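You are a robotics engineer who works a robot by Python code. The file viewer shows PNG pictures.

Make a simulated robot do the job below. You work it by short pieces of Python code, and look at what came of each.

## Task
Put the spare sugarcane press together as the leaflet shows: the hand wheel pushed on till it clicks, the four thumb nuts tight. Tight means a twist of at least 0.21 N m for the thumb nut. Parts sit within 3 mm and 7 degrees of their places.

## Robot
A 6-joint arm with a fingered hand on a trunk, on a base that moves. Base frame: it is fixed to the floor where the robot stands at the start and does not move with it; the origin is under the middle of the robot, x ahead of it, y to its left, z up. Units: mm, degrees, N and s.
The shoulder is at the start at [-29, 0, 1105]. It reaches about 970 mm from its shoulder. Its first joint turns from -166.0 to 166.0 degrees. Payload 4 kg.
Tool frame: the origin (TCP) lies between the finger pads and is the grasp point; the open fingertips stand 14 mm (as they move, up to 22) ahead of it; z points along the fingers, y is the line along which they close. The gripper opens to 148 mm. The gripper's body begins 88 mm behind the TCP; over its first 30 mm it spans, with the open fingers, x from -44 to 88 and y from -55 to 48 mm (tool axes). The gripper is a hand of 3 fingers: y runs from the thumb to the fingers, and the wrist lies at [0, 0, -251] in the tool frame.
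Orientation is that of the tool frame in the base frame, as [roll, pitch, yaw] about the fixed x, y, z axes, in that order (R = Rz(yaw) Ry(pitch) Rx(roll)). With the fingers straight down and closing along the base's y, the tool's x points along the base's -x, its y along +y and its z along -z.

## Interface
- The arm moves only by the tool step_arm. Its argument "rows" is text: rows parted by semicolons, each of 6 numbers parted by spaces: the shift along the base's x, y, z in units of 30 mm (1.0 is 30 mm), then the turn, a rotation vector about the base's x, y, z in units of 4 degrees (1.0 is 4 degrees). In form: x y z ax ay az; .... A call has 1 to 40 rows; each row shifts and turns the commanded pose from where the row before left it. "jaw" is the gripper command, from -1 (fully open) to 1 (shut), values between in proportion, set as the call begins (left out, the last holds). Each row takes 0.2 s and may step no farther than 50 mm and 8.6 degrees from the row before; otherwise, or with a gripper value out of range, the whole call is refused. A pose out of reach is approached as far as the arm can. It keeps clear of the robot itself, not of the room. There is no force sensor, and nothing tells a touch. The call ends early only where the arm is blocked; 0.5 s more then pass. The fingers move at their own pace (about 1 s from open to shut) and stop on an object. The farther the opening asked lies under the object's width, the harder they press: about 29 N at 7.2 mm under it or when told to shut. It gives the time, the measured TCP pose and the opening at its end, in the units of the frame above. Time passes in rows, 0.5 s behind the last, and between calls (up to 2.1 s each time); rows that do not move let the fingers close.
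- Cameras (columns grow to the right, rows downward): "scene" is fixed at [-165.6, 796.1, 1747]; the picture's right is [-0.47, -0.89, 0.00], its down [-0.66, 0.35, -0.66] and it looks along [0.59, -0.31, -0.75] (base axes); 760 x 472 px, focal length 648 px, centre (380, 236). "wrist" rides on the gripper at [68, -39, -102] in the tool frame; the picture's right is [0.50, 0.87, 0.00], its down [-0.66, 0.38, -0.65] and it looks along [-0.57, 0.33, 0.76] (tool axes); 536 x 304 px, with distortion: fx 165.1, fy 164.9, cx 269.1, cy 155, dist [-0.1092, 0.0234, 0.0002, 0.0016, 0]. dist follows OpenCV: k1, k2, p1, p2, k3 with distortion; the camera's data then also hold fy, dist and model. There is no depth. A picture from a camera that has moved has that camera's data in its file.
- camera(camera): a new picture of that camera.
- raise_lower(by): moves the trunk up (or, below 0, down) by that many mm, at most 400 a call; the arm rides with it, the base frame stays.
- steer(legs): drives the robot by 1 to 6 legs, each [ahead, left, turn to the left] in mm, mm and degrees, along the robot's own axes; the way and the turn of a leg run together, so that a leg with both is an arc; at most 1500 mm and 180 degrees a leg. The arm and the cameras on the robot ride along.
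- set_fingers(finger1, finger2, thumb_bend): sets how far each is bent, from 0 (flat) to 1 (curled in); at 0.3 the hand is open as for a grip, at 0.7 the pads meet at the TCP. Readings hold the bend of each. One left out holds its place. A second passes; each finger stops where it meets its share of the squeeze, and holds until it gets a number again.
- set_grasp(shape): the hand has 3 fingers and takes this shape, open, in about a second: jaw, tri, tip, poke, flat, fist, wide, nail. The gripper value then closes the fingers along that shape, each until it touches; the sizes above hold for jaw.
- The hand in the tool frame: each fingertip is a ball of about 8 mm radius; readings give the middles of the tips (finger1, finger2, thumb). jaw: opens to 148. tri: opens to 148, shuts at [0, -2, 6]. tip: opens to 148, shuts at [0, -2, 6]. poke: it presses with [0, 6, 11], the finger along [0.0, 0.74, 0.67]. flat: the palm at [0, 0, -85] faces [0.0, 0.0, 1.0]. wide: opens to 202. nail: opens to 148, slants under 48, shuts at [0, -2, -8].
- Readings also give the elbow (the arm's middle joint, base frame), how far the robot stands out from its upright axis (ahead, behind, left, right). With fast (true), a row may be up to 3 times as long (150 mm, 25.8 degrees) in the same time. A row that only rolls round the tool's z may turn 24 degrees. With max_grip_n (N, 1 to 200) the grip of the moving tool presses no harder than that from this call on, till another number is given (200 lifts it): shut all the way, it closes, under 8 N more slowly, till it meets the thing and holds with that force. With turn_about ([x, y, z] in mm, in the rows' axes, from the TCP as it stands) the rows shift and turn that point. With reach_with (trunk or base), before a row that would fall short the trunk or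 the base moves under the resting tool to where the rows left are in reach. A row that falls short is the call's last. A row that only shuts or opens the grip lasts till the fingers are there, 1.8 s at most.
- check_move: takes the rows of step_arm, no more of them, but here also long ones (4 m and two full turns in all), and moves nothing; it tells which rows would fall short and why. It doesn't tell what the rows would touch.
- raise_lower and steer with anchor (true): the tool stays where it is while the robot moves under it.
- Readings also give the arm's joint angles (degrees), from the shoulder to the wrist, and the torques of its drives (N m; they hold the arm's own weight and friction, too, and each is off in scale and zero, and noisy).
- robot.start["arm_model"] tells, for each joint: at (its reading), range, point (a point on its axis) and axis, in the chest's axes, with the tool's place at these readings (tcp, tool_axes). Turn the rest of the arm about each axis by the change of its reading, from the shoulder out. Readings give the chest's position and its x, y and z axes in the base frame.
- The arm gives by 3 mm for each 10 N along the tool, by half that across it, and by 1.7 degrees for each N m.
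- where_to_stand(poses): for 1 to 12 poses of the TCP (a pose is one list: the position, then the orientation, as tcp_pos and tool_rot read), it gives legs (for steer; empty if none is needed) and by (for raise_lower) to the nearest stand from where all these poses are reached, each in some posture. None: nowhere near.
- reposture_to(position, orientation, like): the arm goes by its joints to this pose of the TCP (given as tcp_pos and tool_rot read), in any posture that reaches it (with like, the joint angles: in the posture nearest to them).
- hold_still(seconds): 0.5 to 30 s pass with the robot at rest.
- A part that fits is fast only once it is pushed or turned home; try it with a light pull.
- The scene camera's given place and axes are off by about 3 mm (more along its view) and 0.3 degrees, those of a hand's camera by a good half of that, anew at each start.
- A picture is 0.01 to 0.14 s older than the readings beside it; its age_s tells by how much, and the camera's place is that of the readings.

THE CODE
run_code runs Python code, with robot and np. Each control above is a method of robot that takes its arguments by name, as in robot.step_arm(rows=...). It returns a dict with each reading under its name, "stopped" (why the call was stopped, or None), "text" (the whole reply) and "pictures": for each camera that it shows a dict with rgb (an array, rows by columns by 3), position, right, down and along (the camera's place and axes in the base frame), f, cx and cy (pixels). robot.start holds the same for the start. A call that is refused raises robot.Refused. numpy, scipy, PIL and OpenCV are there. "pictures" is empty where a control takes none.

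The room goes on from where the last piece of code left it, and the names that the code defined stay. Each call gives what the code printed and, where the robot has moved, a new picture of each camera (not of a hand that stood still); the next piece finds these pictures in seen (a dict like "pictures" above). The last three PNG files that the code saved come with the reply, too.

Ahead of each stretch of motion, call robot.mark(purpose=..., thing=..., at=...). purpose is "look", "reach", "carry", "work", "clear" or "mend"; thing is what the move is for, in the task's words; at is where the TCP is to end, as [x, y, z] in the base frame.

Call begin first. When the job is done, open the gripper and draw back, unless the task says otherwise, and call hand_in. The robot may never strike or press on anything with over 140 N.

Request:
begin()

```text
The code runs in /workdir/runs/start0.
t: 0.0
tcp_pos: [403.8, -58.5, 1128.5]
tool_rot: [-179.9, 0.0, -179.9]
grip_width: 147.9
shape: jaw
bend: [0.3, 0.3, 0.3]
fingertips: [[70.7, 40.7, 6.6], [-71.3, 41.0, 6.2], [1.0, -81.9, 6.2]]
joint angles: [8.6, 1.2, 0.0, 101.3, 1.4, 69.0, -99.0]
joint torques: [-0.32, -11.28, 0.15, -7.26, 0.06, 0.03, 0.04]
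elbow: [71.4, -7.2, 1464.7]
trunk travel left (down, up): [-256.0, 61.0]
robot x, y, heading: [1.4, 0.8, 0.2]
stands out: [486.0, 290.0, 333.0, 260.0]
chest position: [-59.0, 0.8, 1109.9]
chest axes: [[0.9887, 0.0, -0.1496], [0.0, 1.0, 0.0], [0.1496, 0.0, 0.9887]]
at 0 s; pictures: scene, wrist
```

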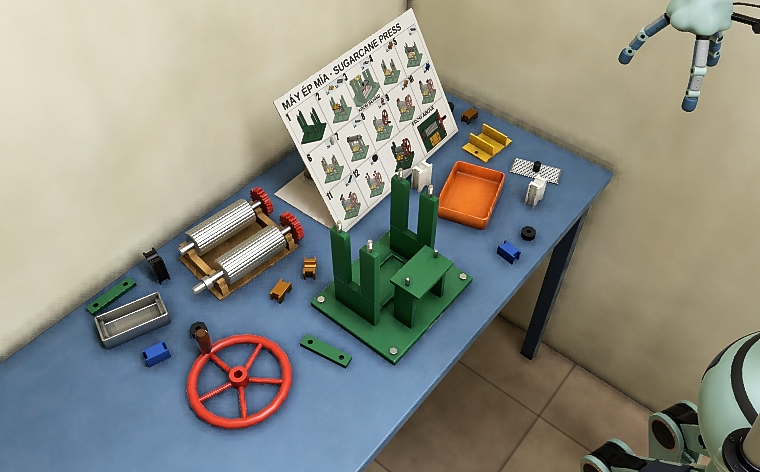

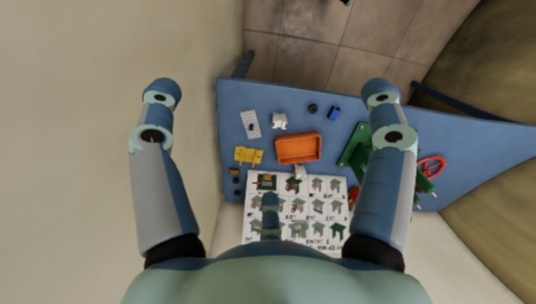

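```python
from PIL import Image
import cv2, json
S=robot.start
print(S.keys())
for k,v in S.items():
    if k not in('pictures','text'): print(k,v)
for c,p in S['pictures'].items():
    print(c,{k:(v if k!='rgb' else v.shape) for k,v in p.items()})
im=S['pictures']['scene']['rgb']
def crop(im,x0,y0,x1,y1,s,name):
    a=Image.fromarray(im[y0:y1,x0:x1]).resize(((x1-x0)*s,(y1-y0)*s),Image.LANCZOS); a.save(name); 
crop(im,265,0,470,240,6,'a.png')
crop(im,60,170,380,440,4,'b.png')
crop(im,300,80,620,380,4,'c.png')
```

```text
dict_keys(['stopped', 'text', 't', 'tcp_pos', 'tool_rot', 'grip_width', 'shape', 'bend', 'fingertips', 'joint angles', 'joint torques', 'elbow', 'trunk travel left (down, up)', 'robot x, y, heading', 'stands out', 'chest position', 'chest axes', 'pictures', 'arm_model'])
stopped None
t 0.0
tcp_pos [403.8, -58.5, 1128.5]
tool_rot [-179.9, 0.0, -179.9]
grip_width 147.9
shape jaw
bend [0.3, 0.3, 0.3]
fingertips [[70.7, 40.7, 6.6], [-71.3, 41.0, 6.2], [1.0, -81.9, 6.2]]
joint angles [8.6, 1.2, 0.0, 101.3, 1.4, 69.0, -99.0]
joint torques [-0.32, -11.28, 0.15, -7.26, 0.06, 0.03, 0.04]
elbow [71.4, -7.2, 1464.7]
trunk travel left (down, up) [-256.0, 61.0]
robot x, y, heading [1.4, 0.8, 0.2]
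stands out [486.0, 290.0, 333.0, 260.0]
chest position [-59.0, 0.8, 1109.9]
chest axes [[0.9887, 0.0, -0.1496], [0.0, 1.0, 0.0], [0.1496, 0.0, 0.9887]]
arm_model {'at': [8.65, 1.19, 0.0, 101.28, 1.38, 69.01, -99.05], 'range': [[-164.0, 164.0], [-84.0, 118.0], [0.0, 0.0], [2.0, 147.0], [-164.0, 164.0], [-115.0, 115.0], [-172.0, 172.0]], 'point': [[30.0, 0.0, -167.5], [30.0, 0.0, 0.0], [32.3, -0.4, 112.3], [75.3, -6.9, 373.5], [190.2, -24.4, 386.8], [417.0, -58.9, 336.0], [427.5, -58.9, 266.8]], 'axis': [[0.0, 0.0, -1.0], [0.1504, 0.9886, 0.0], [0.0, 0.0, 0.0], [0.1504, 0.9886, 0.0], [0.9653, -0.1468, -0.216], [0.1555, 0.9876, 0.0236], [0.1499, 0.0, -0.9887]], 'slides': [False, False, False, False, False, False, False], 'tcp': [454.6, -58.9, 88.1], 'tool_axes': [[-0.9887, 0.0, -0.1499], [0.0, 1.0, 0.0], [0.1499, 0.0, -0.9887]]}
scene {'position': array([-165.6,  796.1, 1747. ]), 'right': array([-0.4651, -0.8853,  0.    ]), 'down': array([-0.6641,  0.3489, -0.6613]), 'along': array([ 0.5854, -0.3075, -0.7501]), 'f': 647.7, 'cx': 380.0, 'cy': 236.0, 'age_s': 0.04, 'rgb': (472, 760, 3)}
wrist {'position': array([ 337.4,  -96.5, 1231. ]), 'right': array([-0.5009,  0.8655,  0.    ]), 'down': array([0.6552, 0.3791, 0.6535]), 'along': array([ 0.5656,  0.3274, -0.757 ]), 'f': 165.1, 'cx': 269.1, 'cy': 155.0, 'fy': 164.9, 'dist': array([-0.1092,  0.0234,  0.0002,  0.0016,  0.    ]), 'model': 'radial', 'age_s': 0.039, 'rgb': (304, 536, 3)}
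at 0 s; pictures: a.png, b.png, c.png
```

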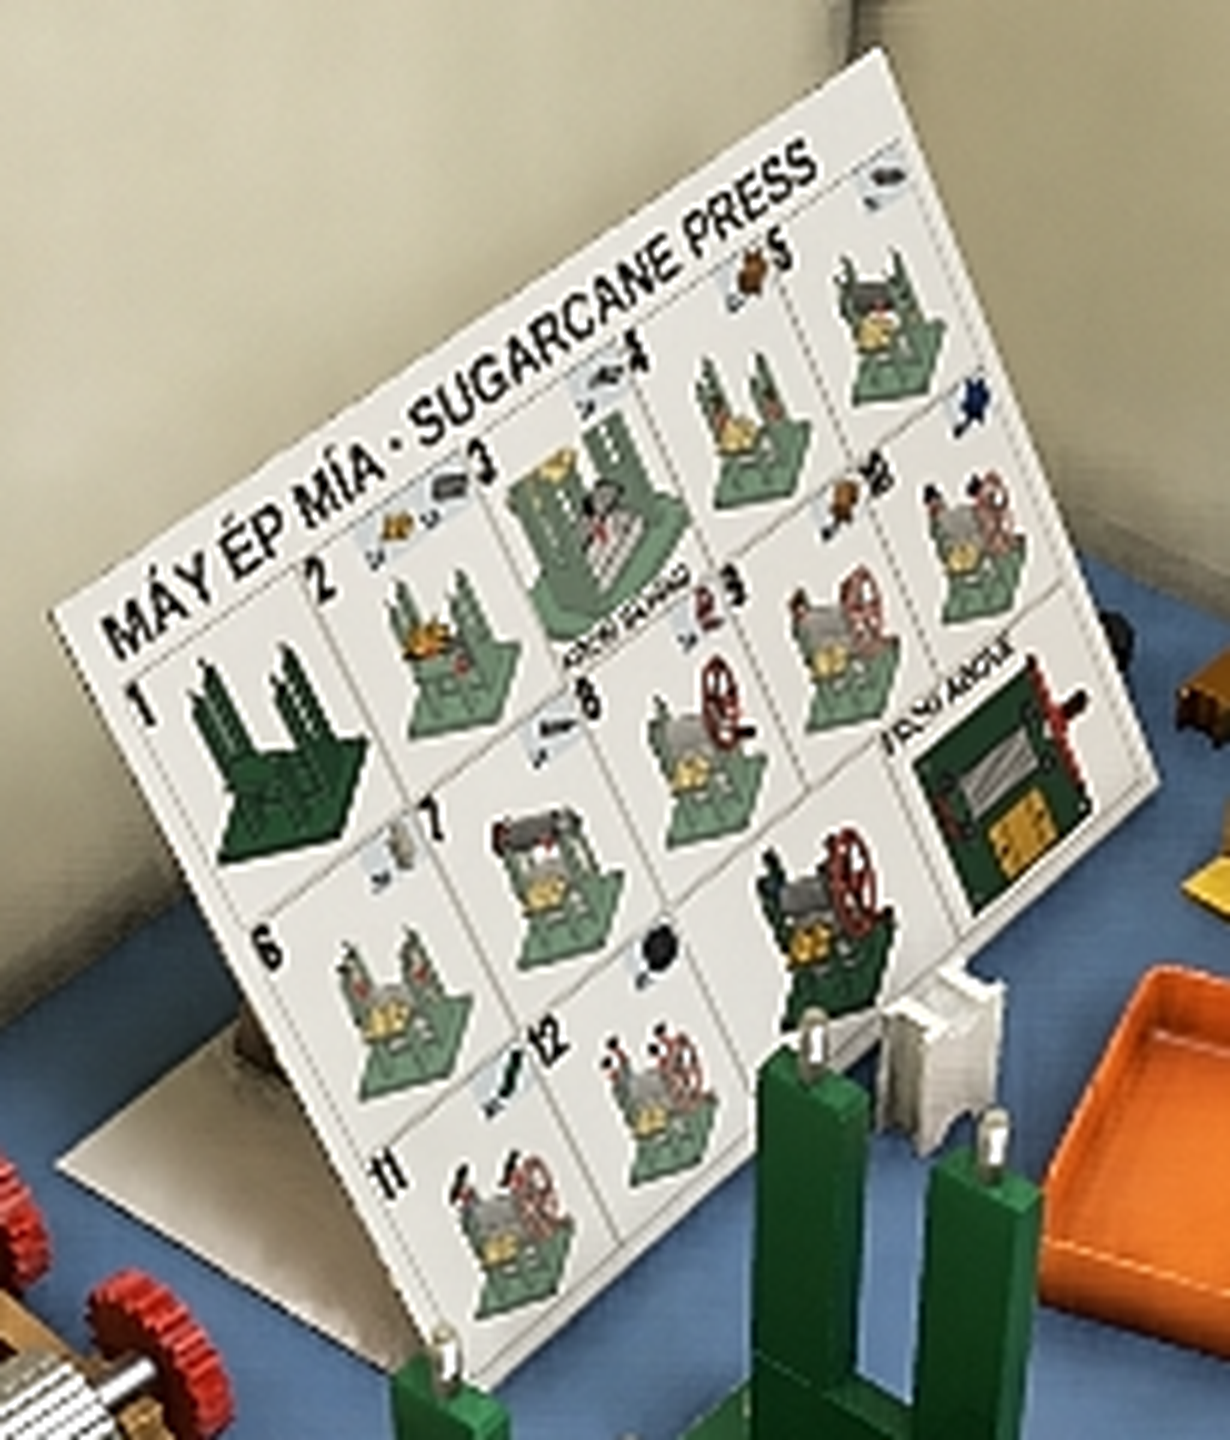

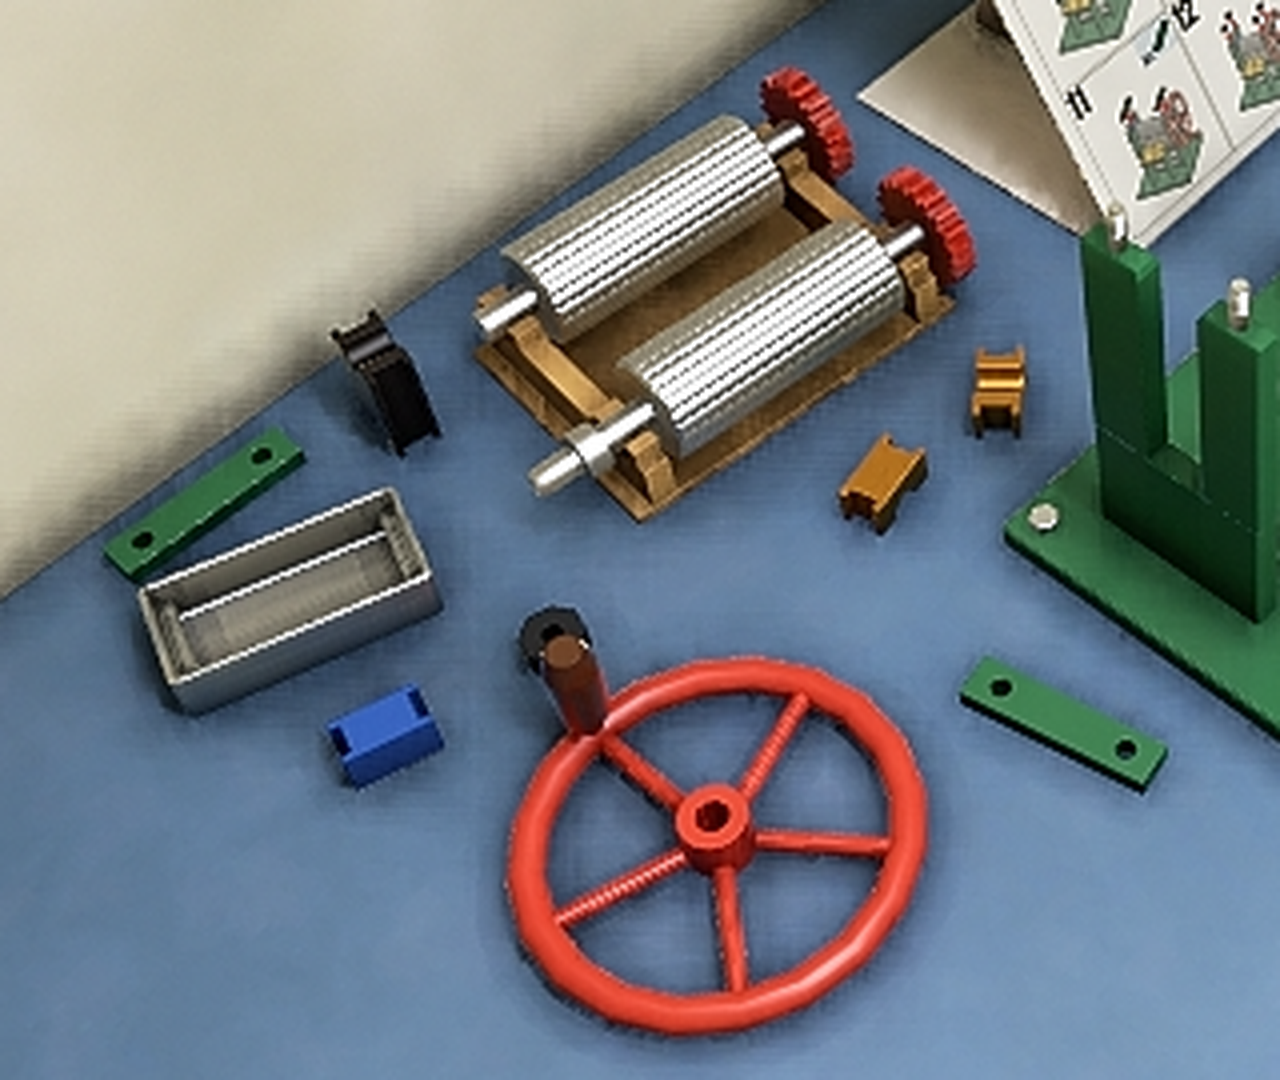

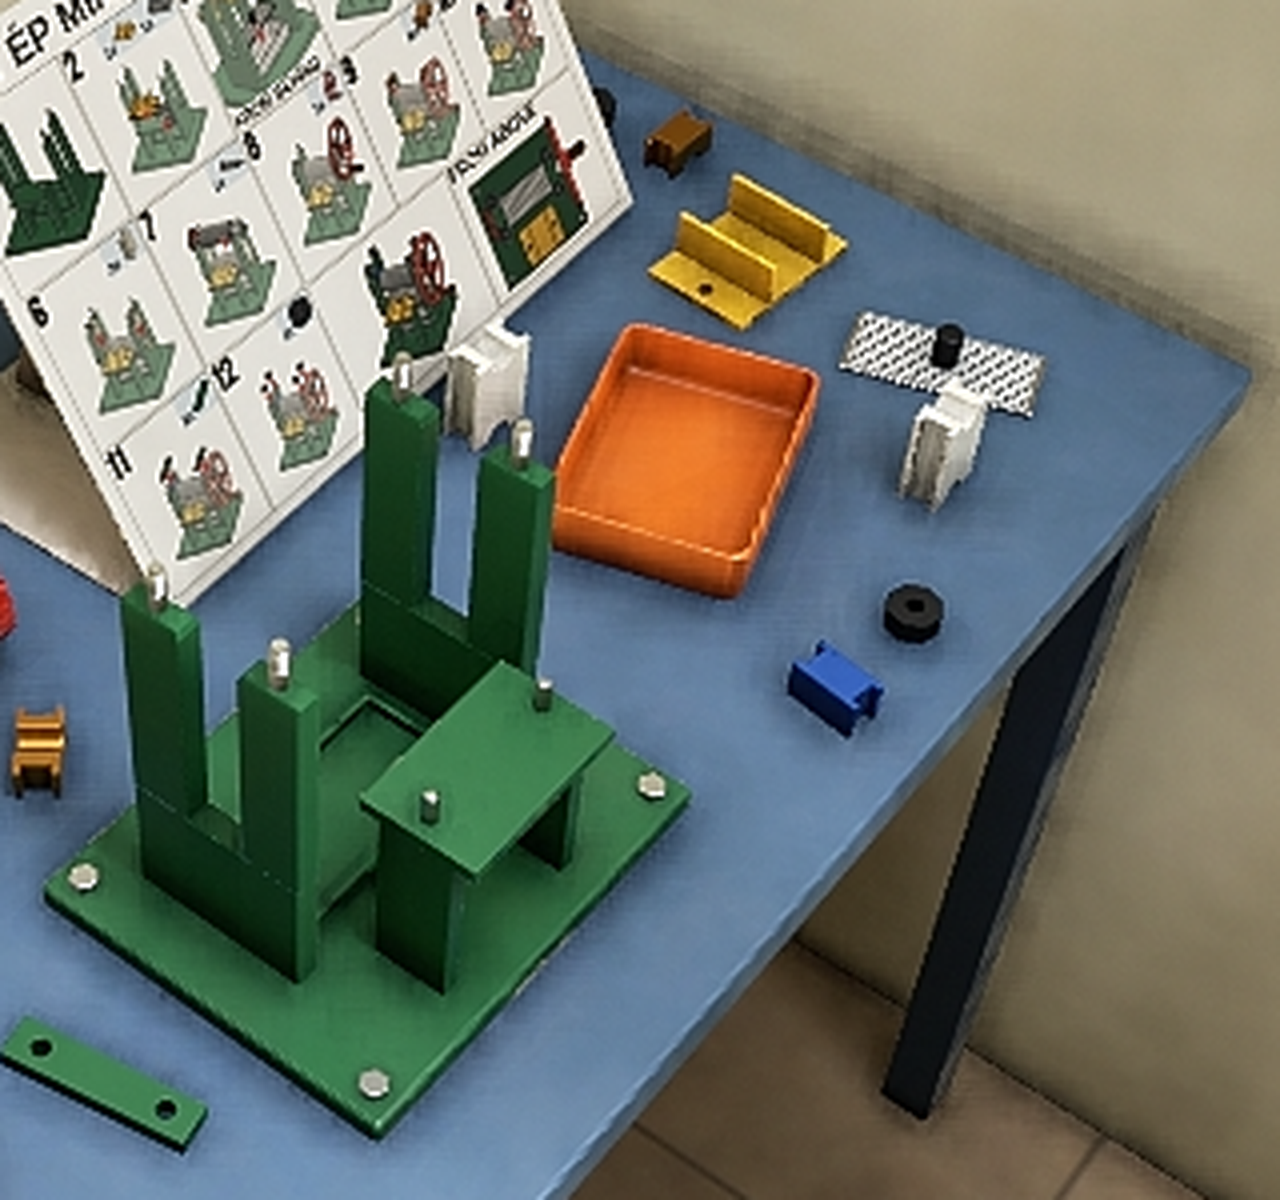

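```python
ims=[robot.camera(camera='scene')['pictures']['scene']['rgb'].astype(float) for i in range(6)]
print([np.abs(i-ims[0]).mean() for i in ims])
sc0=np.mean(ims+[im.astype(float)],0).round().astype(np.uint8)
src=np.float32([[265+48/6,610/6],[265+878/6,46/6],[265+1160/6,785/6],[265+452/6,1395/6]])-0.5
W,H=1500,1150
Hm=cv2.getPerspectiveTransform(src,np.float32([[0,0],[W,0],[W,H],[0,H]]))
Image.fromarray(cv2.warpPerspective(sc0,Hm,(W,H),flags=cv2.INTER_LANCZOS4)).save('a.png')
w=S['pictures']['wrist']['rgb']
Image.fromarray(w[60:260,200:470][::-1,::-1]).resize((1350,1000),Image.LANCZOS).save('b.png')
```

```text
[np.float64(0.0), np.float64(0.8862027951234017), np.float64(0.8852782114183765), np.float64(0.8858153062741599), np.float64(0.8871887079988106), np.float64(0.8862353181683021)]
at 0 s; pictures: a.png, b.png
```

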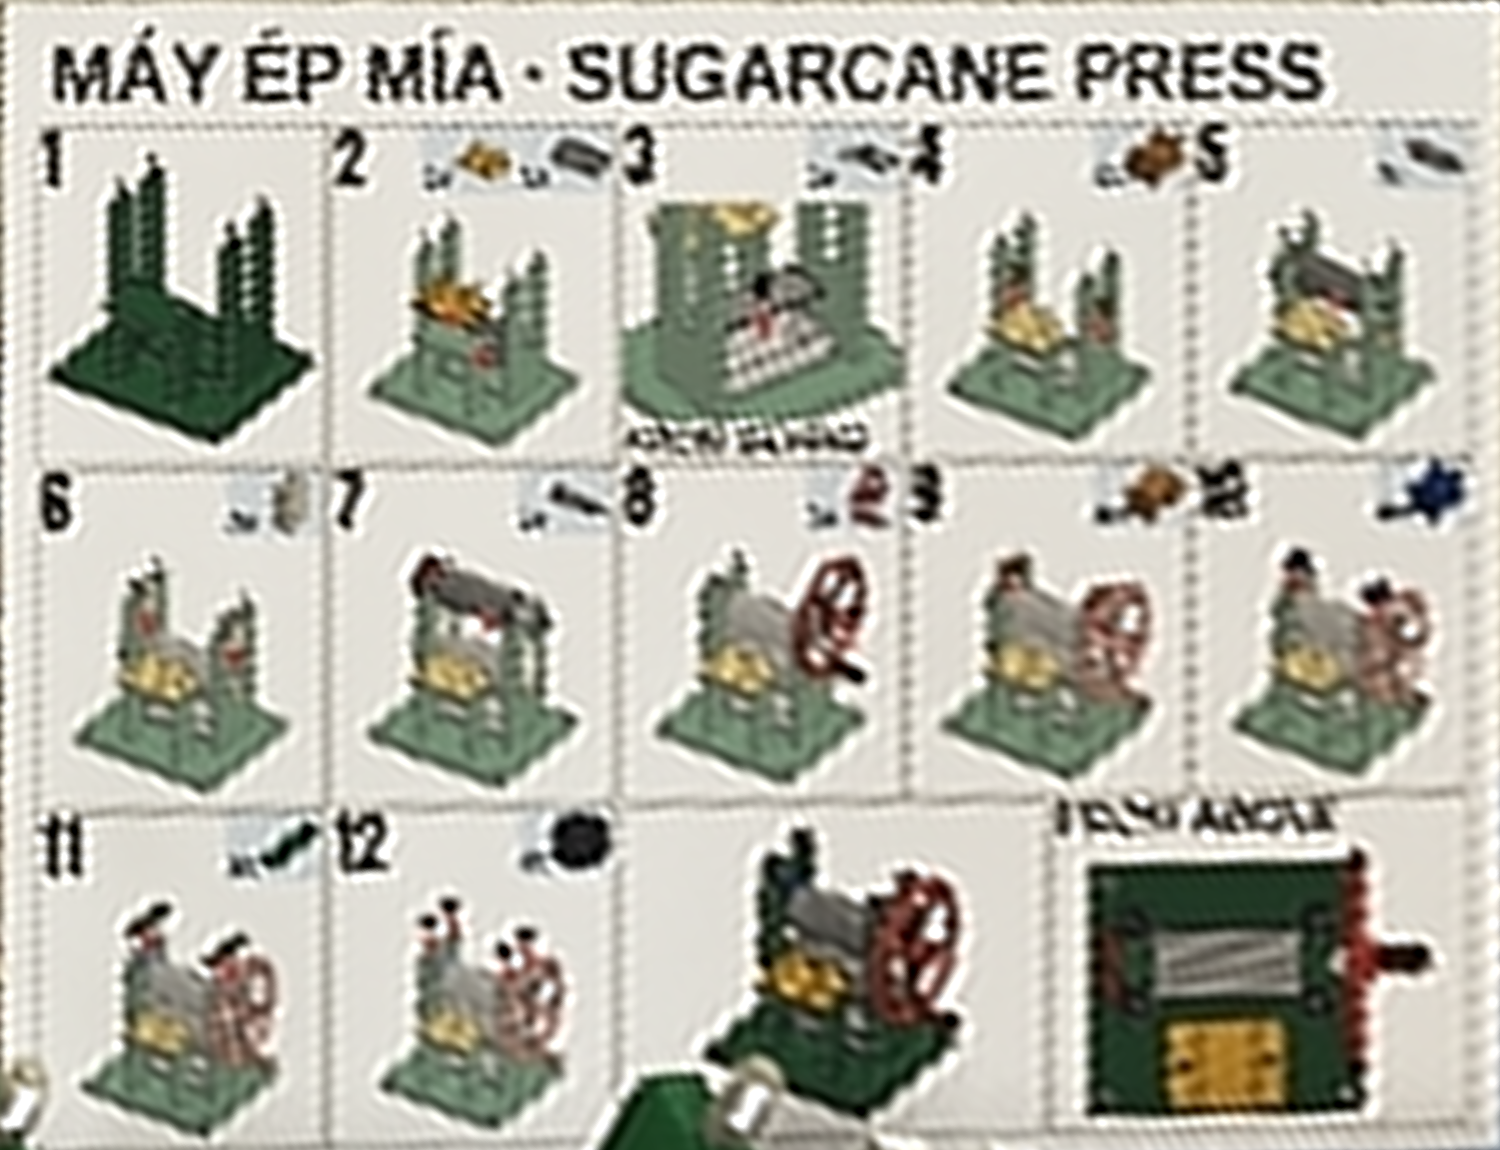

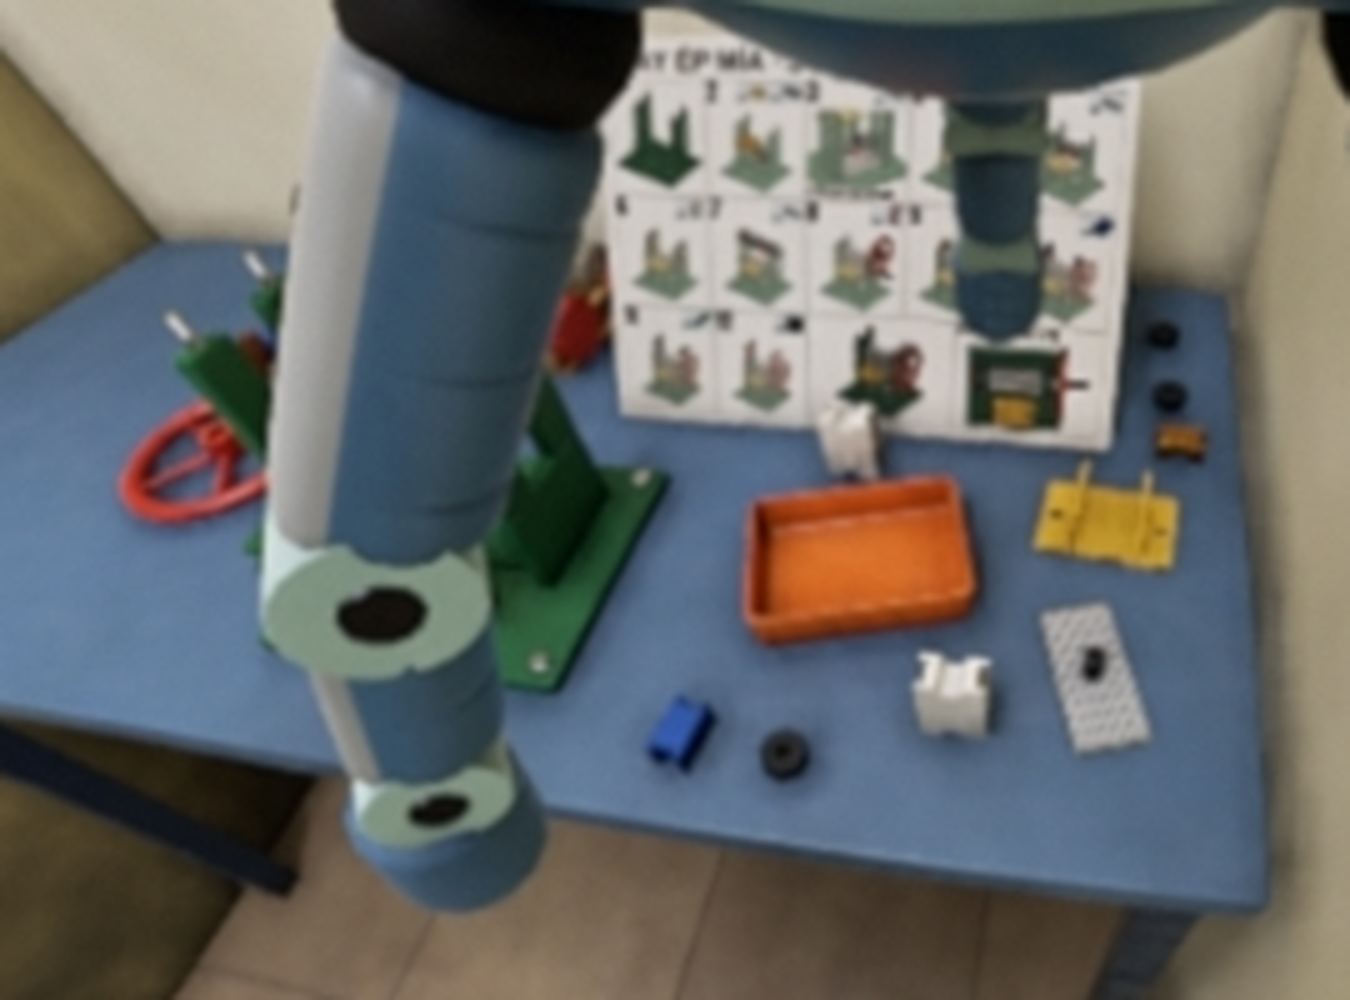

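```python
from scipy.spatial.transform import Rotation as Rot
from scipy.optimize import least_squares
np.set_printoptions(precision=1,suppress=True,linewidth=150)
def camR(p): return np.array([p['right'],p['down'],p['along']])
def Kd(p): return np.array([[p['f'],0,p['cx']],[0,p.get('fy',p['f']),p['cy']],[0,0,1.]]), np.array(p.get('dist',np.zeros(5)),float)
def ray(p,u,v):
    K,d=Kd(p)
    x=cv2.undistortPointsIter(np.array([[[u,v]]],float),K,d,None,None,(cv2.TERM_CRITERIA_COUNT|cv2.TERM_CRITERIA_EPS,100,1e-9))[0,0]
    r=camR(p).T@np.array([x[0],x[1],1]); return r/np.linalg.norm(r)
def proj(p,X):
    X=np.atleast_2d(np.array(X,float)); K,d=Kd(p)
    c=(X-p['position'])@camR(p).T
    x=c[:,0]/c[:,2]; y=c[:,1]/c[:,2]; r2=x*x+y*y
    k=1+d[0]*r2+d[1]*r2*r2
    xd=x*k+2*d[2]*x*y+d[3]*(r2+2*x*x); yd=y*k+d[2]*(r2+2*y*y)+2*d[3]*x*y
    return np.stack([K[0,0]*xd+K[0,2],K[1,1]*yd+K[1,2]],1)
def onz(p,u,v,z):
    r=ray(p,u,v); return p['position']+r*(z-p['position'][2])/r[2]
def tri(obs):
    A=np.zeros((3,3));b=np.zeros(3)
    for p,u,v in obs:
        r=ray(p,u,v);M=np.eye(3)-np.outer(r,r);A+=M;b+=M@p['position']
    X=np.linalg.solve(A,b)
    return X,np.array([proj(p,X)[0]-[u,v] for p,u,v in obs]).ravel()
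SC=dict(S['pictures']['scene']); SC['rgb']=sc0; W0=S['pictures']['wrist']
def wb(x,y): return (470-x/5-0.5, 260-y/5-0.5)
def sc_c(x,y): return (300+x/4-.5,80+y/4-.5)
def sc_b(x,y): return (60+x/4-.5,170+y/4-.5)
for n,a,b in [('nut',(913,606),(786,750)),('tablecorner',(1250,372),(1266,902)),('bolt',(651,785),(540,661)),('knob',(950,331),(1097,657)),('yhole',(705,289),(1057,513)),('leafBR',(634,204),(1111,448)),('leafBL',None,(622,414)),('studNL',(279,645),(170,315)),('studFL',(156,570),(248,255))]:
    if a is None: s=(265+452/6-.5,1395/6-.5)
    else: s=sc_c(*a)
    print(n,*tri([(SC,*s),(W0,*wb(*b))]))
```

```text
nut [463.4 125.7 772. ] [ 1.5  1.6 -0.4  1.5]
tablecorner [ 529.2 -157.8  755.1] [ 1.8  1.5 -0.1  1.9]
bolt [426.2 305.9 774.9] [ 1.6  1.8 -0.5  1.3]
knob [614.   -8.5 778.8] [ 1.4  2.1 -0.4  1.7]
yhole [725.9  77.8 758.3] [ 0.8  1.8 -0.4  1.1]
leafBR [811.9  72.2 757.1] [ 0.5  1.4 -0.3  0.8]
leafBL [639.7 460.8 762.5] [ 1.8  3.6 -0.6  1.8]
studNL [421.5 504.3 987.1] [ 1.2  2.2 -0.5  1.3]
studFL [480.1 529.7 986.6] [ 1.   2.1 -0.4  1.1]
at 0 s; pictures: none, as the robot has not moved
```

```python
from PIL import ImageDraw
def ortho(p,z,xr,yr,s,name=None,grid=50,O=None,R=None):
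    # picture: up = +x, left = +y
    xs=np.arange(xr[1],xr[0],-1/s); ys=np.arange(yr[1],yr[0],-1/s)
    X,Y=np.meshgrid(xs,ys,indexing='ij')
    P=np.stack([X.ravel(),Y.ravel(),np.full(X.size,float(z))],1)
    if R is not None: P=P@R.T+O
    uv=proj(p,P).reshape(X.shape+(2,)).astype(np.float32)
    o=cv2.remap(p['rgb'],uv[...,0],uv[...,1],cv2.INTER_CUBIC)
    I=Image.fromarray(o); d=ImageDraw.Draw(I,'RGBA')
    if grid:
        for x in np.arange(np.ceil(xr[0]/grid)*grid,xr[1],grid):
            v=(xr[1]-x)*s; d.line([(0,v),(I.width,v)],fill=(255,255,0,70)); d.text((2,v),str(int(x)),fill=(255,255,255))
        for y in np.arange(np.ceil(yr[0]/grid)*grid,yr[1],grid):
            u=(yr[1]-y)*s; d.line([(u,0),(u,I.height)],fill=(255,255,0,70)); d.text((u,2),str(int(y)),fill=(255,255,255))
    if name: I.save(name)
    return I
ortho(SC,755,(100,1000),(-250,1150),1.1,'a.png')
for n,a in [('c',(1250,372)),('e',(555,1190)),('b1',(378,1138)),('b2',(690,802)),('b3',(44,898))]: print(n,onz(SC,*sc_c(*a),755))
```

```text
c [ 534.9 -157.6  755. ]
e [277.1 450.8 755. ]
b1 [334.6 505.9 755. ]
b2 [426.1 285.1 755. ]
b3 [519.  583.2 755. ]
at 0 s; pictures: a.png
```

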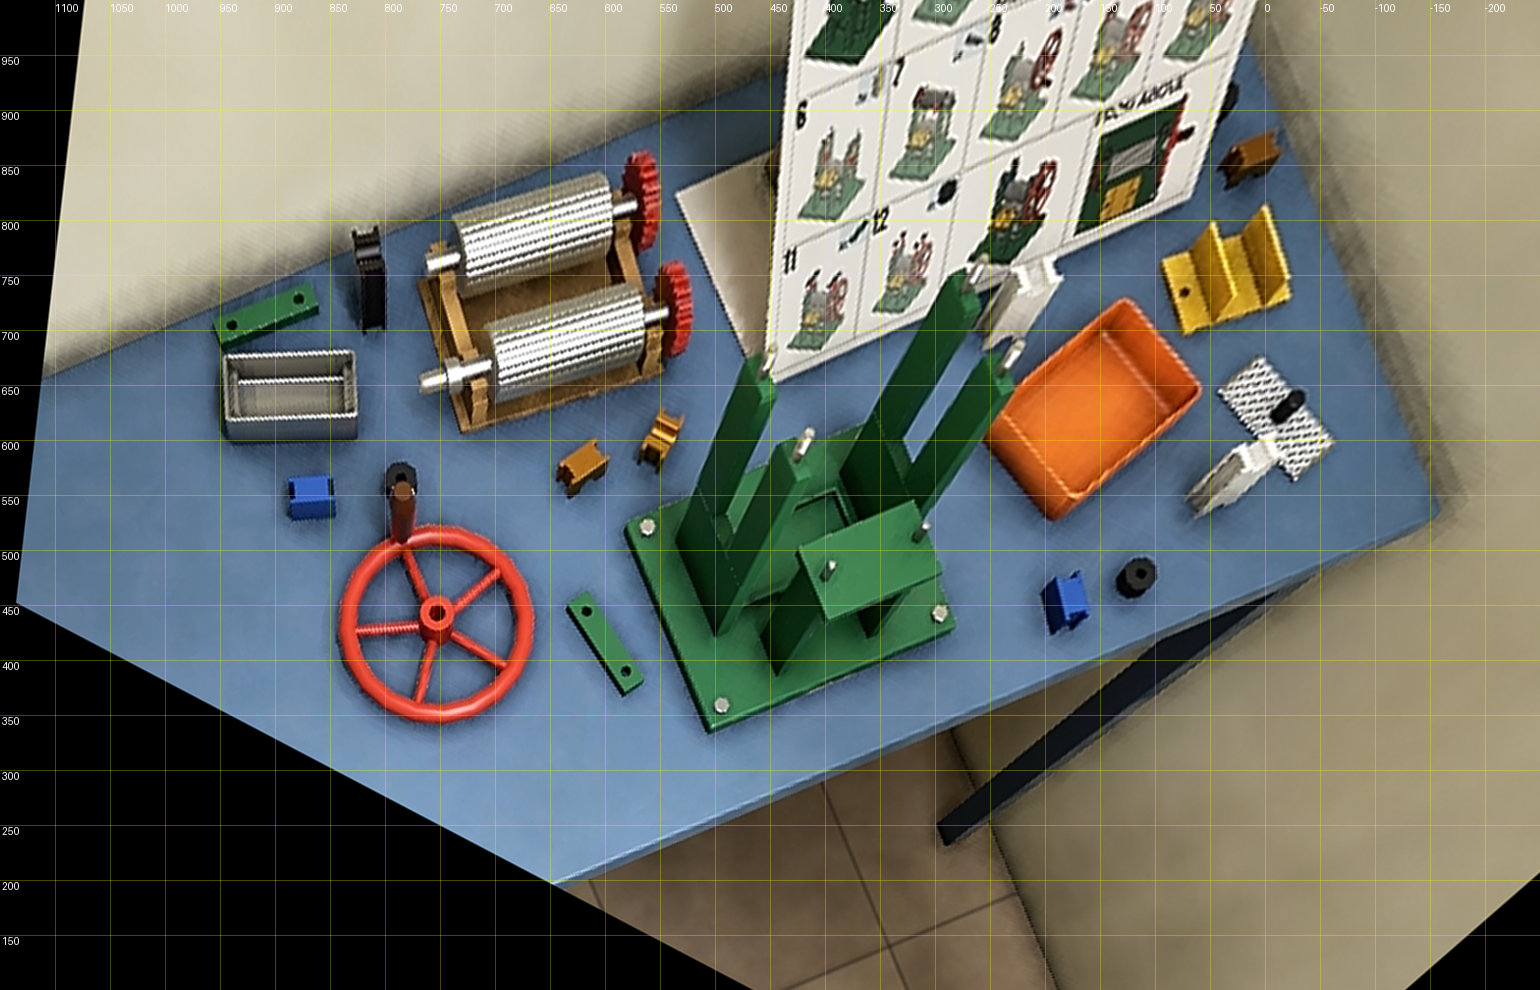

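```python
import time
def zoom(p,x0,y0,x1,y1,s,name=None,lines=(),pts=(),ticks=10,gamma=1.0):
    im=p['rgb']
    M=np.array([[1/s,0,x0],[0,1/s,y0]],float)   # output px -> source px (index coords)
    o=cv2.warpAffine(im,M,(int((x1-x0)*s),int((y1-y0)*s)),flags=cv2.INTER_CUBIC|cv2.WARP_INVERSE_MAP)
    if gamma!=1: o=(255*(o/255.)**gamma).astype(np.uint8)
    I=Image.fromarray(o); d=ImageDraw.Draw(I,'RGBA')
    if ticks:
        for x in range(int(np.ceil(x0/ticks)*ticks),int(x1),ticks):
            d.line([((x-x0)*s,0),((x-x0)*s,8)],fill=(255,255,0)); d.text(((x-x0)*s+2,8),str(x),fill=(255,255,0))
        for y in range(int(np.ceil(y0/ticks)*ticks),int(y1),ticks):
            d.line([(0,(y-y0)*s),(8,(y-y0)*s)],fill=(255,255,0)); d.text((10,(y-y0)*s-5),str(y),fill=(255,255,0))
    for L in lines:
        col=(255,0,255,200)
        if isinstance(L,tuple): L,col=L
        L=np.array(L,float)
        Q=np.concatenate([np.linspace(L[i],L[i+1],6) for i in range(len(L)-1)])
        uv=(proj(p,Q)-[x0,y0])*s
        d.line([tuple(a) for a in uv],fill=col,width=1)
    for P in pts:
        u,v=(proj(p,P)[0]-[x0,y0])*s; d.ellipse([u-3,v-3,u+3,v+3],outline=(0,255,255))
    if name: I.save(name)
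    return I
zoom(SC,300,160,480,370,6,'a.png',gamma=0.7)
zoom(SC,600,0,760,120,6,'b.png')
```

```text
at 0 s; pictures: a.png, b.png
```

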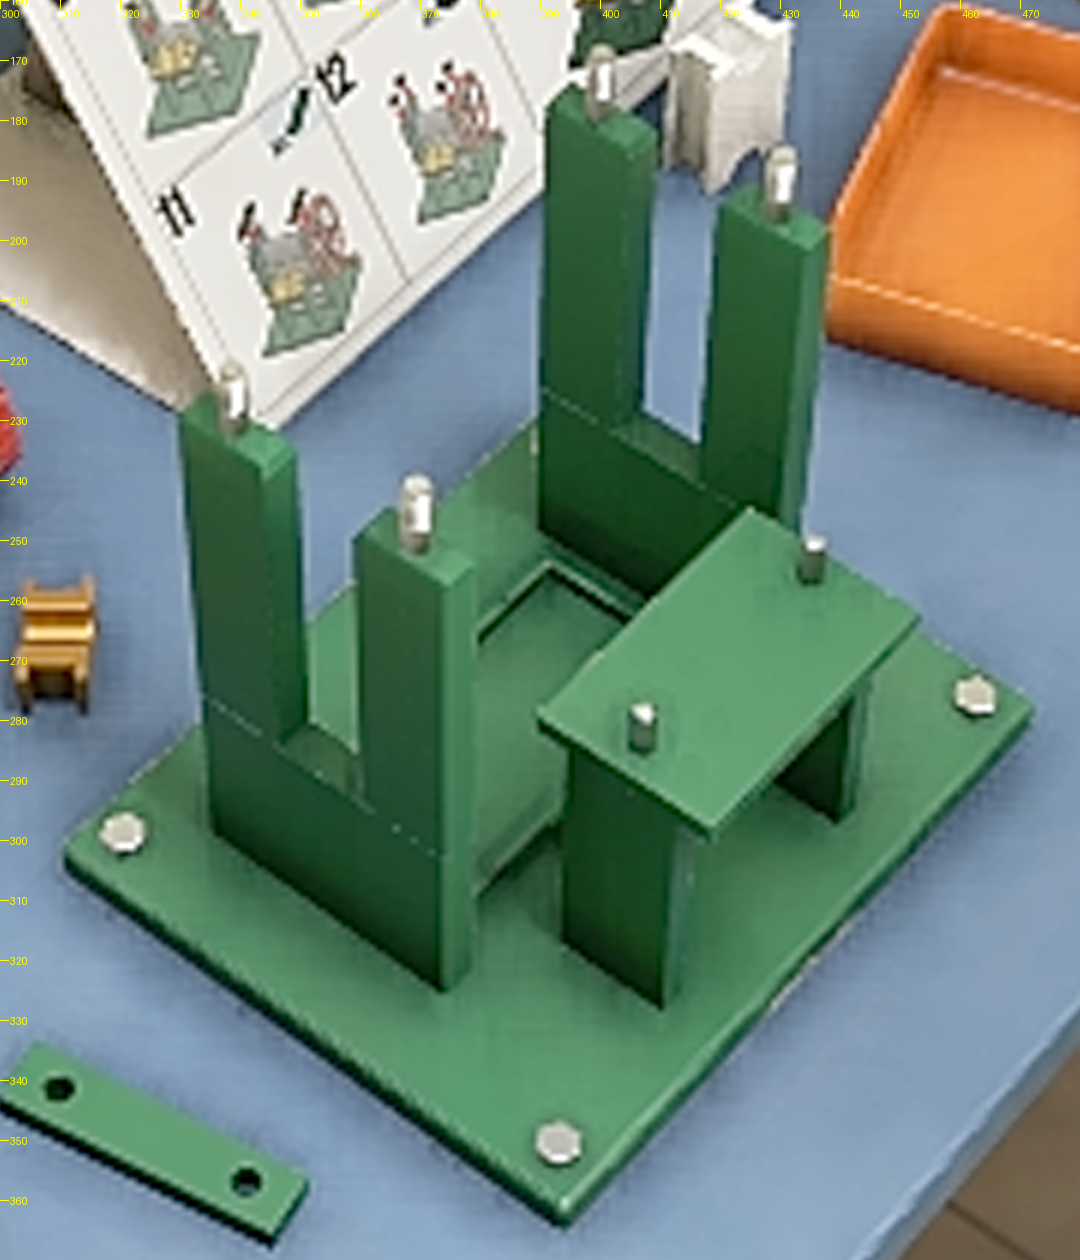

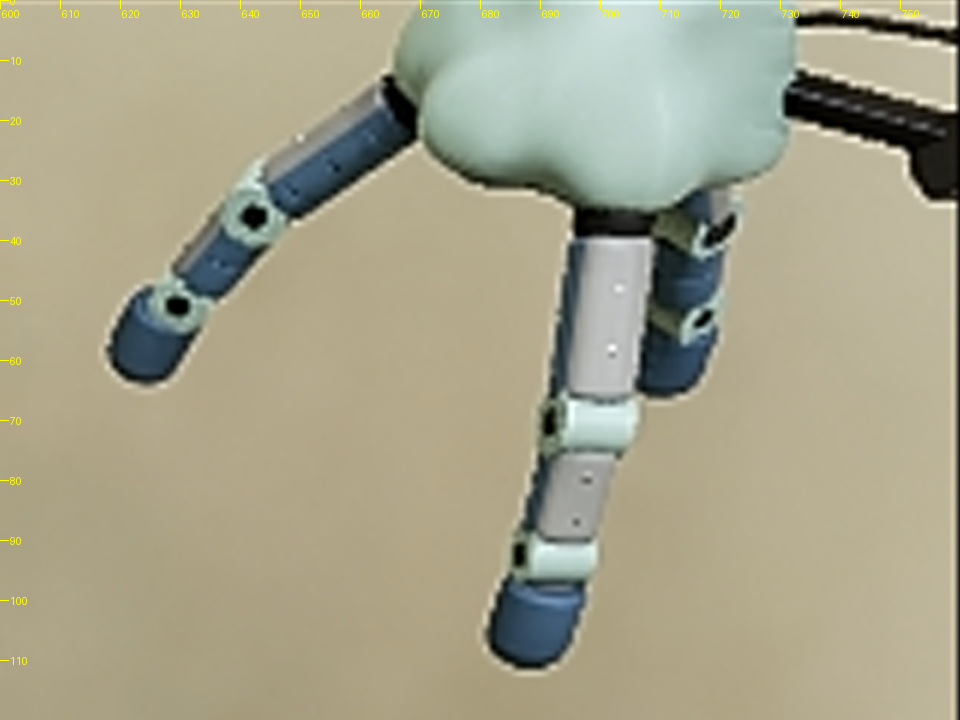

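```python
def Rz(a): return Rot.from_euler('z',a,degrees=True).as_matrix()
def z6(x,y): return (300+x/6,160+y/6)
names=['ox','oy','th','bt','bx0','bx1','by','px0','px1','py0','py1','ph','sh','sx','st','tx0','tx1','ty','th_','pinx','piny','pinz']
x0=[490,440,22.7,10,-120,80,120,16,48,70,86,215,70,32,235,-120,-55,55,110,-88,42,125]
def fpts(q):
    g=dict(zip(names,q)); G=type('G',(),g); sy=(G.py0+G.py1)/2
    return [((G.bx1,G.by,G.bt),(64,848)),((G.bx0,G.by,G.bt),(565,1210)),((G.bx0,-G.by,G.bt),(1033,706)),((G.bx0,G.by,0),(565,1229)),((G.bx1,G.by,0),(66,866)),
     ((G.px1,G.py1,G.bt),(213,833)),((-G.px1,G.py1,G.bt),(443,993)),((-G.px1,G.py0,G.bt),(470,968)),((G.px1,-G.py0,G.bt),(539,527)),
     ((G.px1,G.py1,G.ph),(179,419)),((G.px0,G.py1,G.ph),(263,472)),((G.px0,G.py0,G.ph),(295,445)),((-G.px0,G.py1,G.ph),(355,535)),((-G.px1,G.py1,G.ph),(443,590)),((-G.px1,G.py0,G.ph),(475,562)),((-G.px0,G.py0,G.ph),(386,507)),
     ((G.px1,-G.py0,G.ph),(546,104)),((G.px0,-G.py0,G.ph),(630,150)),((G.px0,-G.py1,G.ph),(656,127)),((-G.px0,-G.py0,G.ph),(719,204)),((-G.px1,-G.py0,G.ph),(806,253)),((-G.px1,-G.py1,G.ph),(832,229)),
     ((G.px1,G.py1,G.sh),(204,697)),((-G.px1,G.py1,G.sh),(443,858)),((G.px0,G.py0,G.sh),(309,722)),((G.px0,-G.py1,G.sh),(643,407)),((G.px1,-G.py0,G.sh),(541,388)),
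     ((G.sx,sy,G.st),(232,370)),((-G.sx,sy,G.st),(416,483)),((G.sx,-sy,G.st),(601,52)),((-G.sx,-sy,G.st),(783,153)),
     ((G.tx1,G.ty,G.th_),(538,712)),((G.tx0,G.ty,G.th_),(710,828)),((G.tx0,-G.ty,G.th_),(921,615)),((G.tx1,-G.ty,G.th_),(751,507)),
     ((G.pinx,G.piny,G.pinz),(643,711)),((G.pinx,-G.piny,G.pinz),(814,543))]
def res(q):
    L=fpts(q); P=np.array([l[0] for l in L])@Rz(q[2]).T+[q[0],q[1],755]
    return (proj(SC,P)-np.array([z6(*l[1]) for l in L])).ravel()
r=least_squares(res,x0); print({n:round(v,1) for n,v in zip(names,r.x)},np.abs(r.fun).max(),r.fun.std())
FO=np.array([r.x[0],r.x[1],755.]); FTH=r.x[2]; FR=Rz(FTH)
def F2B(P): return np.array(P,float)@FR.T+FO
def B2F(P): return (np.array(P,float)-FO)@FR
ortho(SC,0,(-250,520),(-650,600),1.2,'a.png',O=FO,R=FR)
```

```text
{'ox': np.float64(489.7), 'oy': np.float64(441.7), 'th': np.float64(22.6), 'bt': np.float64(11.2), 'bx0': np.float64(-119.7), 'bx1': np.float64(79.7), 'by': np.float64(119.5), 'px0': np.float64(16.6), 'px1': np.float64(46.9), 'py0': np.float64(73.7), 'py1': np.float64(86.4), 'ph': np.float64(203.6), 'sh': np.float64(81.5), 'sx': np.float64(32.3), 'st': np.float64(229.1), 'tx0': np.float64(-113.1), 'tx1': np.float64(-50.9), 'ty': np.float64(49.9), 'th_': np.float64(116.7), 'pinx': np.float64(-80.5), 'piny': np.float64(39.9), 'pinz': np.float64(132.5)} 0.8697131717436264 0.3104364560811458
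at 0 s; pictures: a.png
```

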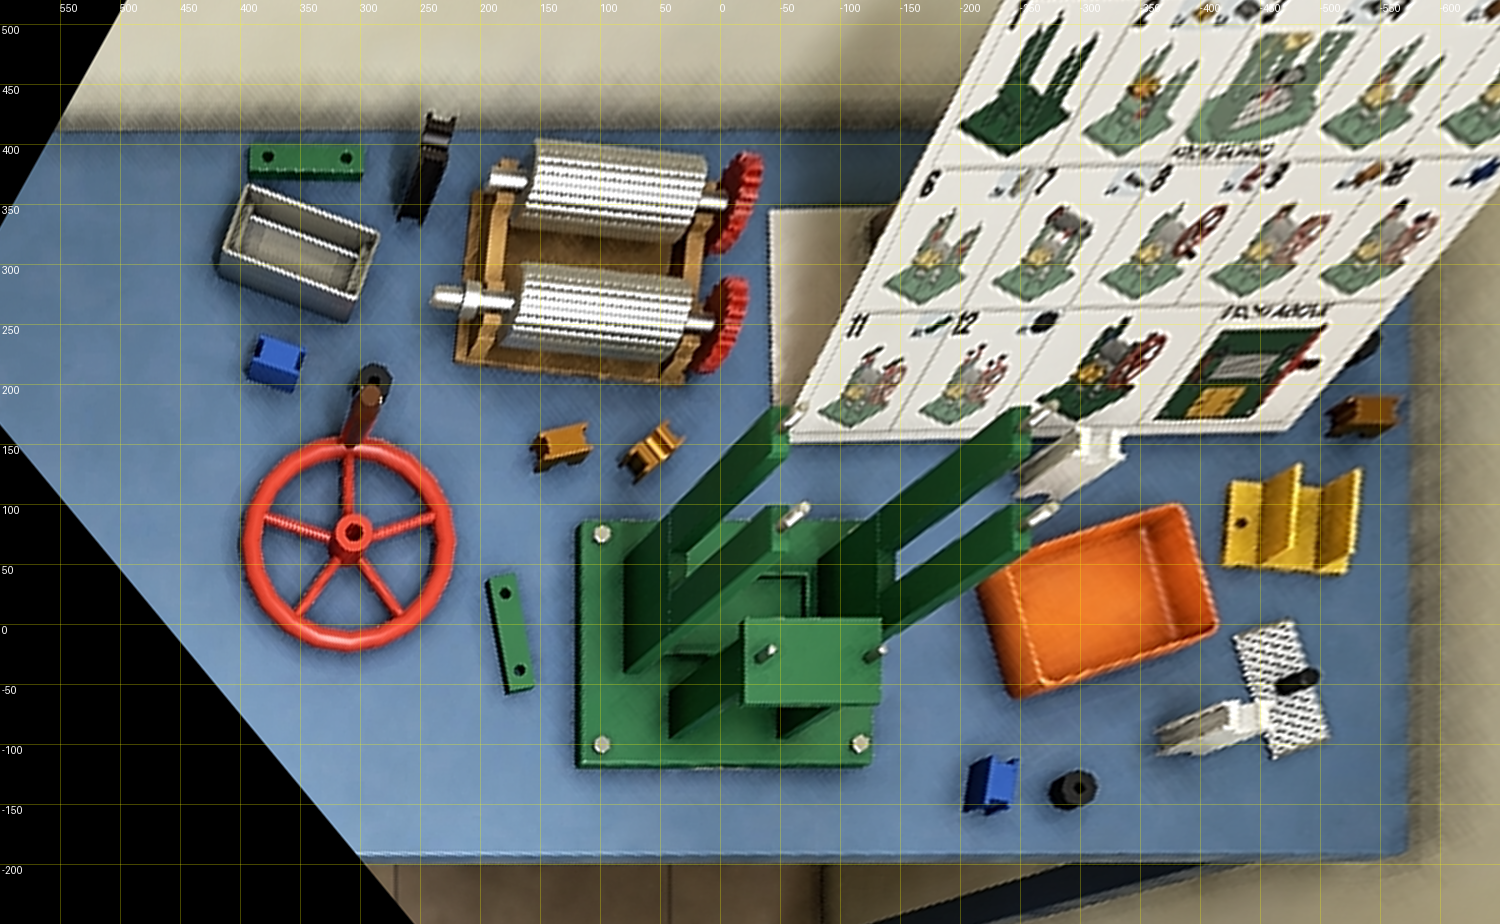

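```python
zoom(SC,440,280,760,472,4,'a.png',ticks=20,gamma=0.7)
print('robot in F',B2F([0,0,755]))
for uv in [(503,318),(600,368),(645,398)]: print('wall/floor',B2F(onz(SC,*uv,0)))
print('leg',B2F(onz(SC,528,358,0)))
def Wz(x,y,z): return B2F(onz(W0,*wb(x,y),755+z))
for n,a in [('nut',(1163,331,12)),('nut',(1170,393,12)),('bronze',(1180,436,20)),('nutA',(786,750,12)),('corner',(1228,293,0)),('corner',(1266,902,0)),('leafBR',(1111,448,0))]: print(n,Wz(*a))
# leaflet corners: assume sides lie in planes y=const
def ony(p,u,v,y):
    r=ray(p,u,v)@FR; o=B2F(p['position']); return o+r*(y-o[1])/r[1]
for s,y in zip(src,[-57,-477,-477,-57]): print(ony(SC,*s,y))
def ori(yaw,tilt=0):  # tool down, tool x at F-yaw
    return (FR@Rz(yaw)@np.diag([1,-1,-1.]))
def pose(P,Rm): return [float(a) for a in list(F2B(P))+list(Rot.from_matrix(Rm).as_euler('xyz',degrees=True))]
for P in [[(385,345,5)],[(300,-535,5)],[(0,0,100),(80,-470,5)],[(0,0,300),(300,355,30)],[(0,0,300),(385,345,5),(300,-535,5)]]:
    r=robot.where_to_stand(poses=[pose(p,ori(180)) for p in P]); print(P,r['text'])
```

```text
robot in F [-621.9 -219.4    0. ]
wall/floor [ -17.5 -588.  -755. ]
wall/floor [-344.1 -621.4 -755. ]
wall/floor [-492.7 -614.8 -755. ]
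leg [-157.  -511.5 -755. ]
nut [ 305.6 -505.8   12. ]
nut [ 215.7 -511.5   12. ]
bronze [ 153.1 -518.    20. ]
nutA [-148.5 -280.    12. ]
corner [ 398.8 -574.8    0. ]
corner [-199.4 -568.     0. ]
leafBR [ 152.6 -464.     0. ]
[321.2 -57.  247.3]
[ 319.4 -477.   258.2]
[ 164.8 -477.    -5.7]
[167.4 -57.  -11.5]
[(385, 345, 5)] legs: [[225.0, 525.0, 0.0], [0.0, 0.0, 15.0]]
by: -200.0
[(300, -535, 5)] legs: [[375.0, 150.0, 0.0], [0.0, 0.0, 15.0]]
by: -200.0
[(0, 0, 100), (80, -470, 5)] legs: [[225.0, 0.0, 0.0]]
by: 0.0
[(0, 0, 300), (300, 355, 30)] legs: [[225.0, 525.0, 0.0], [0.0, 0.0, 15.0]]
by: -200.0
[(0, 0, 300), (385, 345, 5), (300, -535, 5)] legs: None
by: None
at 0 s; pictures: scene, wrist, a.png
```

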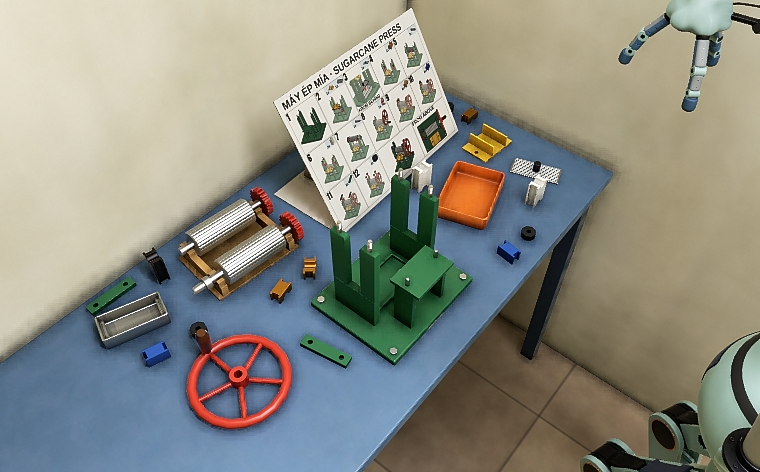

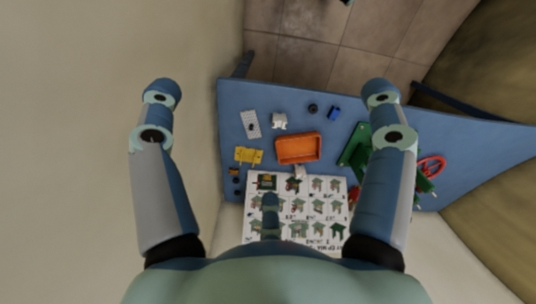

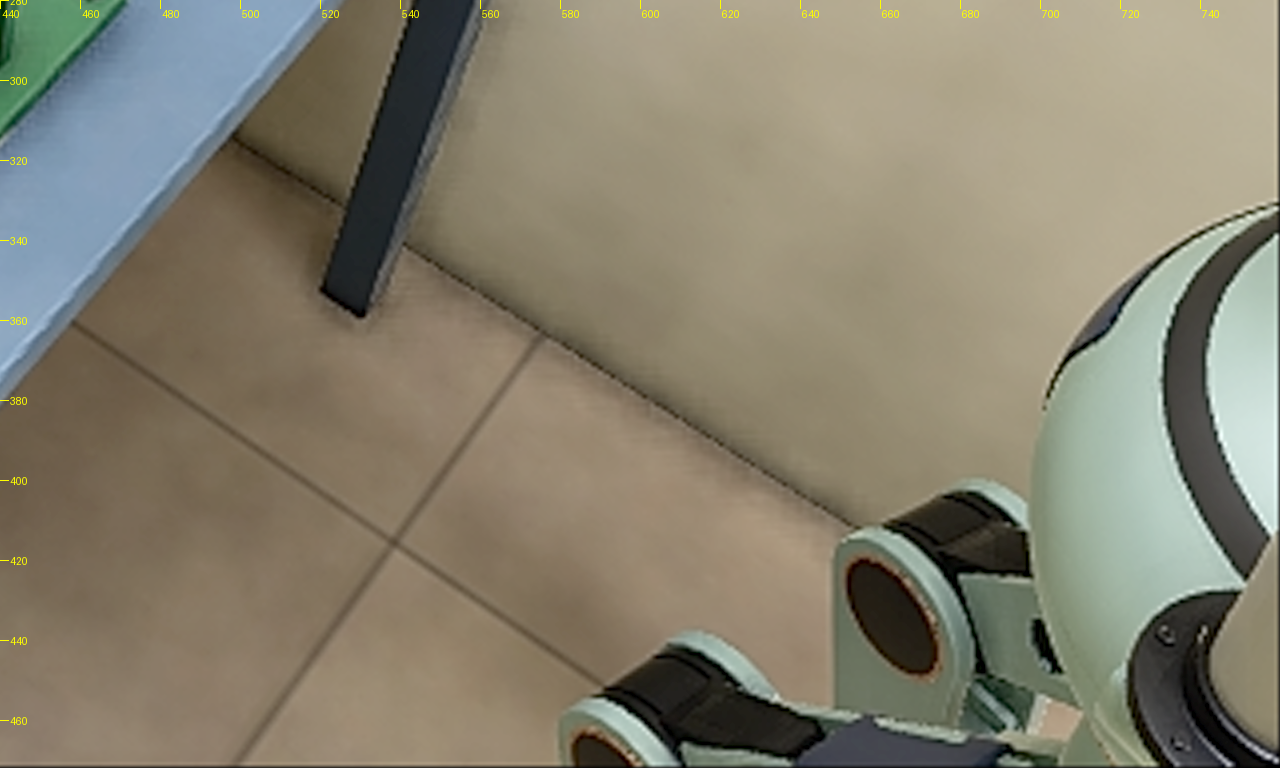

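```python
print(proj(SC,[[-29,0,1105],[-55,0,940],[0,0,750],[0,0,0],[290,0,0],[290,-260,0]]))
def rr(q): return np.r_[proj(SC,[q[0],q[1],q[2]])[0]-[598,468],proj(SC,[q[0],q[3],q[2]])[0]-[663,433], proj(SC,[q[0],-q[3],q[2]])[0]-[610,452]]
r=least_squares(rr,[100,150,500,-100]); print(r.x,r.fun)
zoom(W0,300,0,400,60,8,'a.png',gamma=0.6)
for z in (300,400,500,600): print(z,onz(W0,345,4,z),onz(SC,585,460,z))
for P in [[(385,345,5)],[(300,355,30)],[(340,100,50)],[(240,100,50)],[(0,0,300)],[(0,0,30)],[(80,-470,5)],[(305,-506,5)],[(215,-511,5)]]:
    r=robot.where_to_stand(poses=[pose(p,ori(180)) for p in P]); print(P,r['text'].replace('\n',' '))
```

```text
[[895.1 281. ]
 [842.5 365.2]
 [753.2 397.4]
 [626.1 536.9]
 [555.2 440.4]
 [626.2 400.9]]
[108.4 115.2 349.4 -70.2] [-0.9 -1.5 -2.2 -3.8  3.   5.2]
300 [103.8 153.3 300. ] [142.7 105.7 300. ]
400 [128.9 126.4 400. ] [121.4 153.4 400. ]
500 [154.   99.6 500. ] [100.1 201.1 500. ]
600 [179.1  72.8 600. ] [ 78.8 248.8 600. ]
[(385, 345, 5)] legs: [[225.0, 525.0, 0.0], [0.0, 0.0, 15.0]] by: -200.0
[(300, 355, 30)] legs: [[225.0, 525.0, 0.0], [0.0, 0.0, 15.0]] by: -200.0
[(340, 100, 50)] legs: [[300.0, 375.0, 0.0], [0.0, 0.0, 15.0]] by: -200.0
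[(240, 100, 50)] legs: [[225.0, 300.0, 0.0]] by: 0.0
[(0, 0, 300)] legs: [[150.0, 75.0, 0.0]] by: 0.0
[(0, 0, 30)] legs: [[75.0, 75.0, 0.0]] by: 0.0
[(80, -470, 5)] legs: [[225.0, 0.0, 0.0]] by: 0.0
[(305, -506, 5)] legs: [[375.0, 150.0, 0.0], [0.0, 0.0, 15.0]] by: -200.0
[(215, -511, 5)] legs: [[375.0, 150.0, 0.0], [0.0, 0.0, 15.0]] by: -200.0
at 0 s; pictures: scene, wrist, a.png
```

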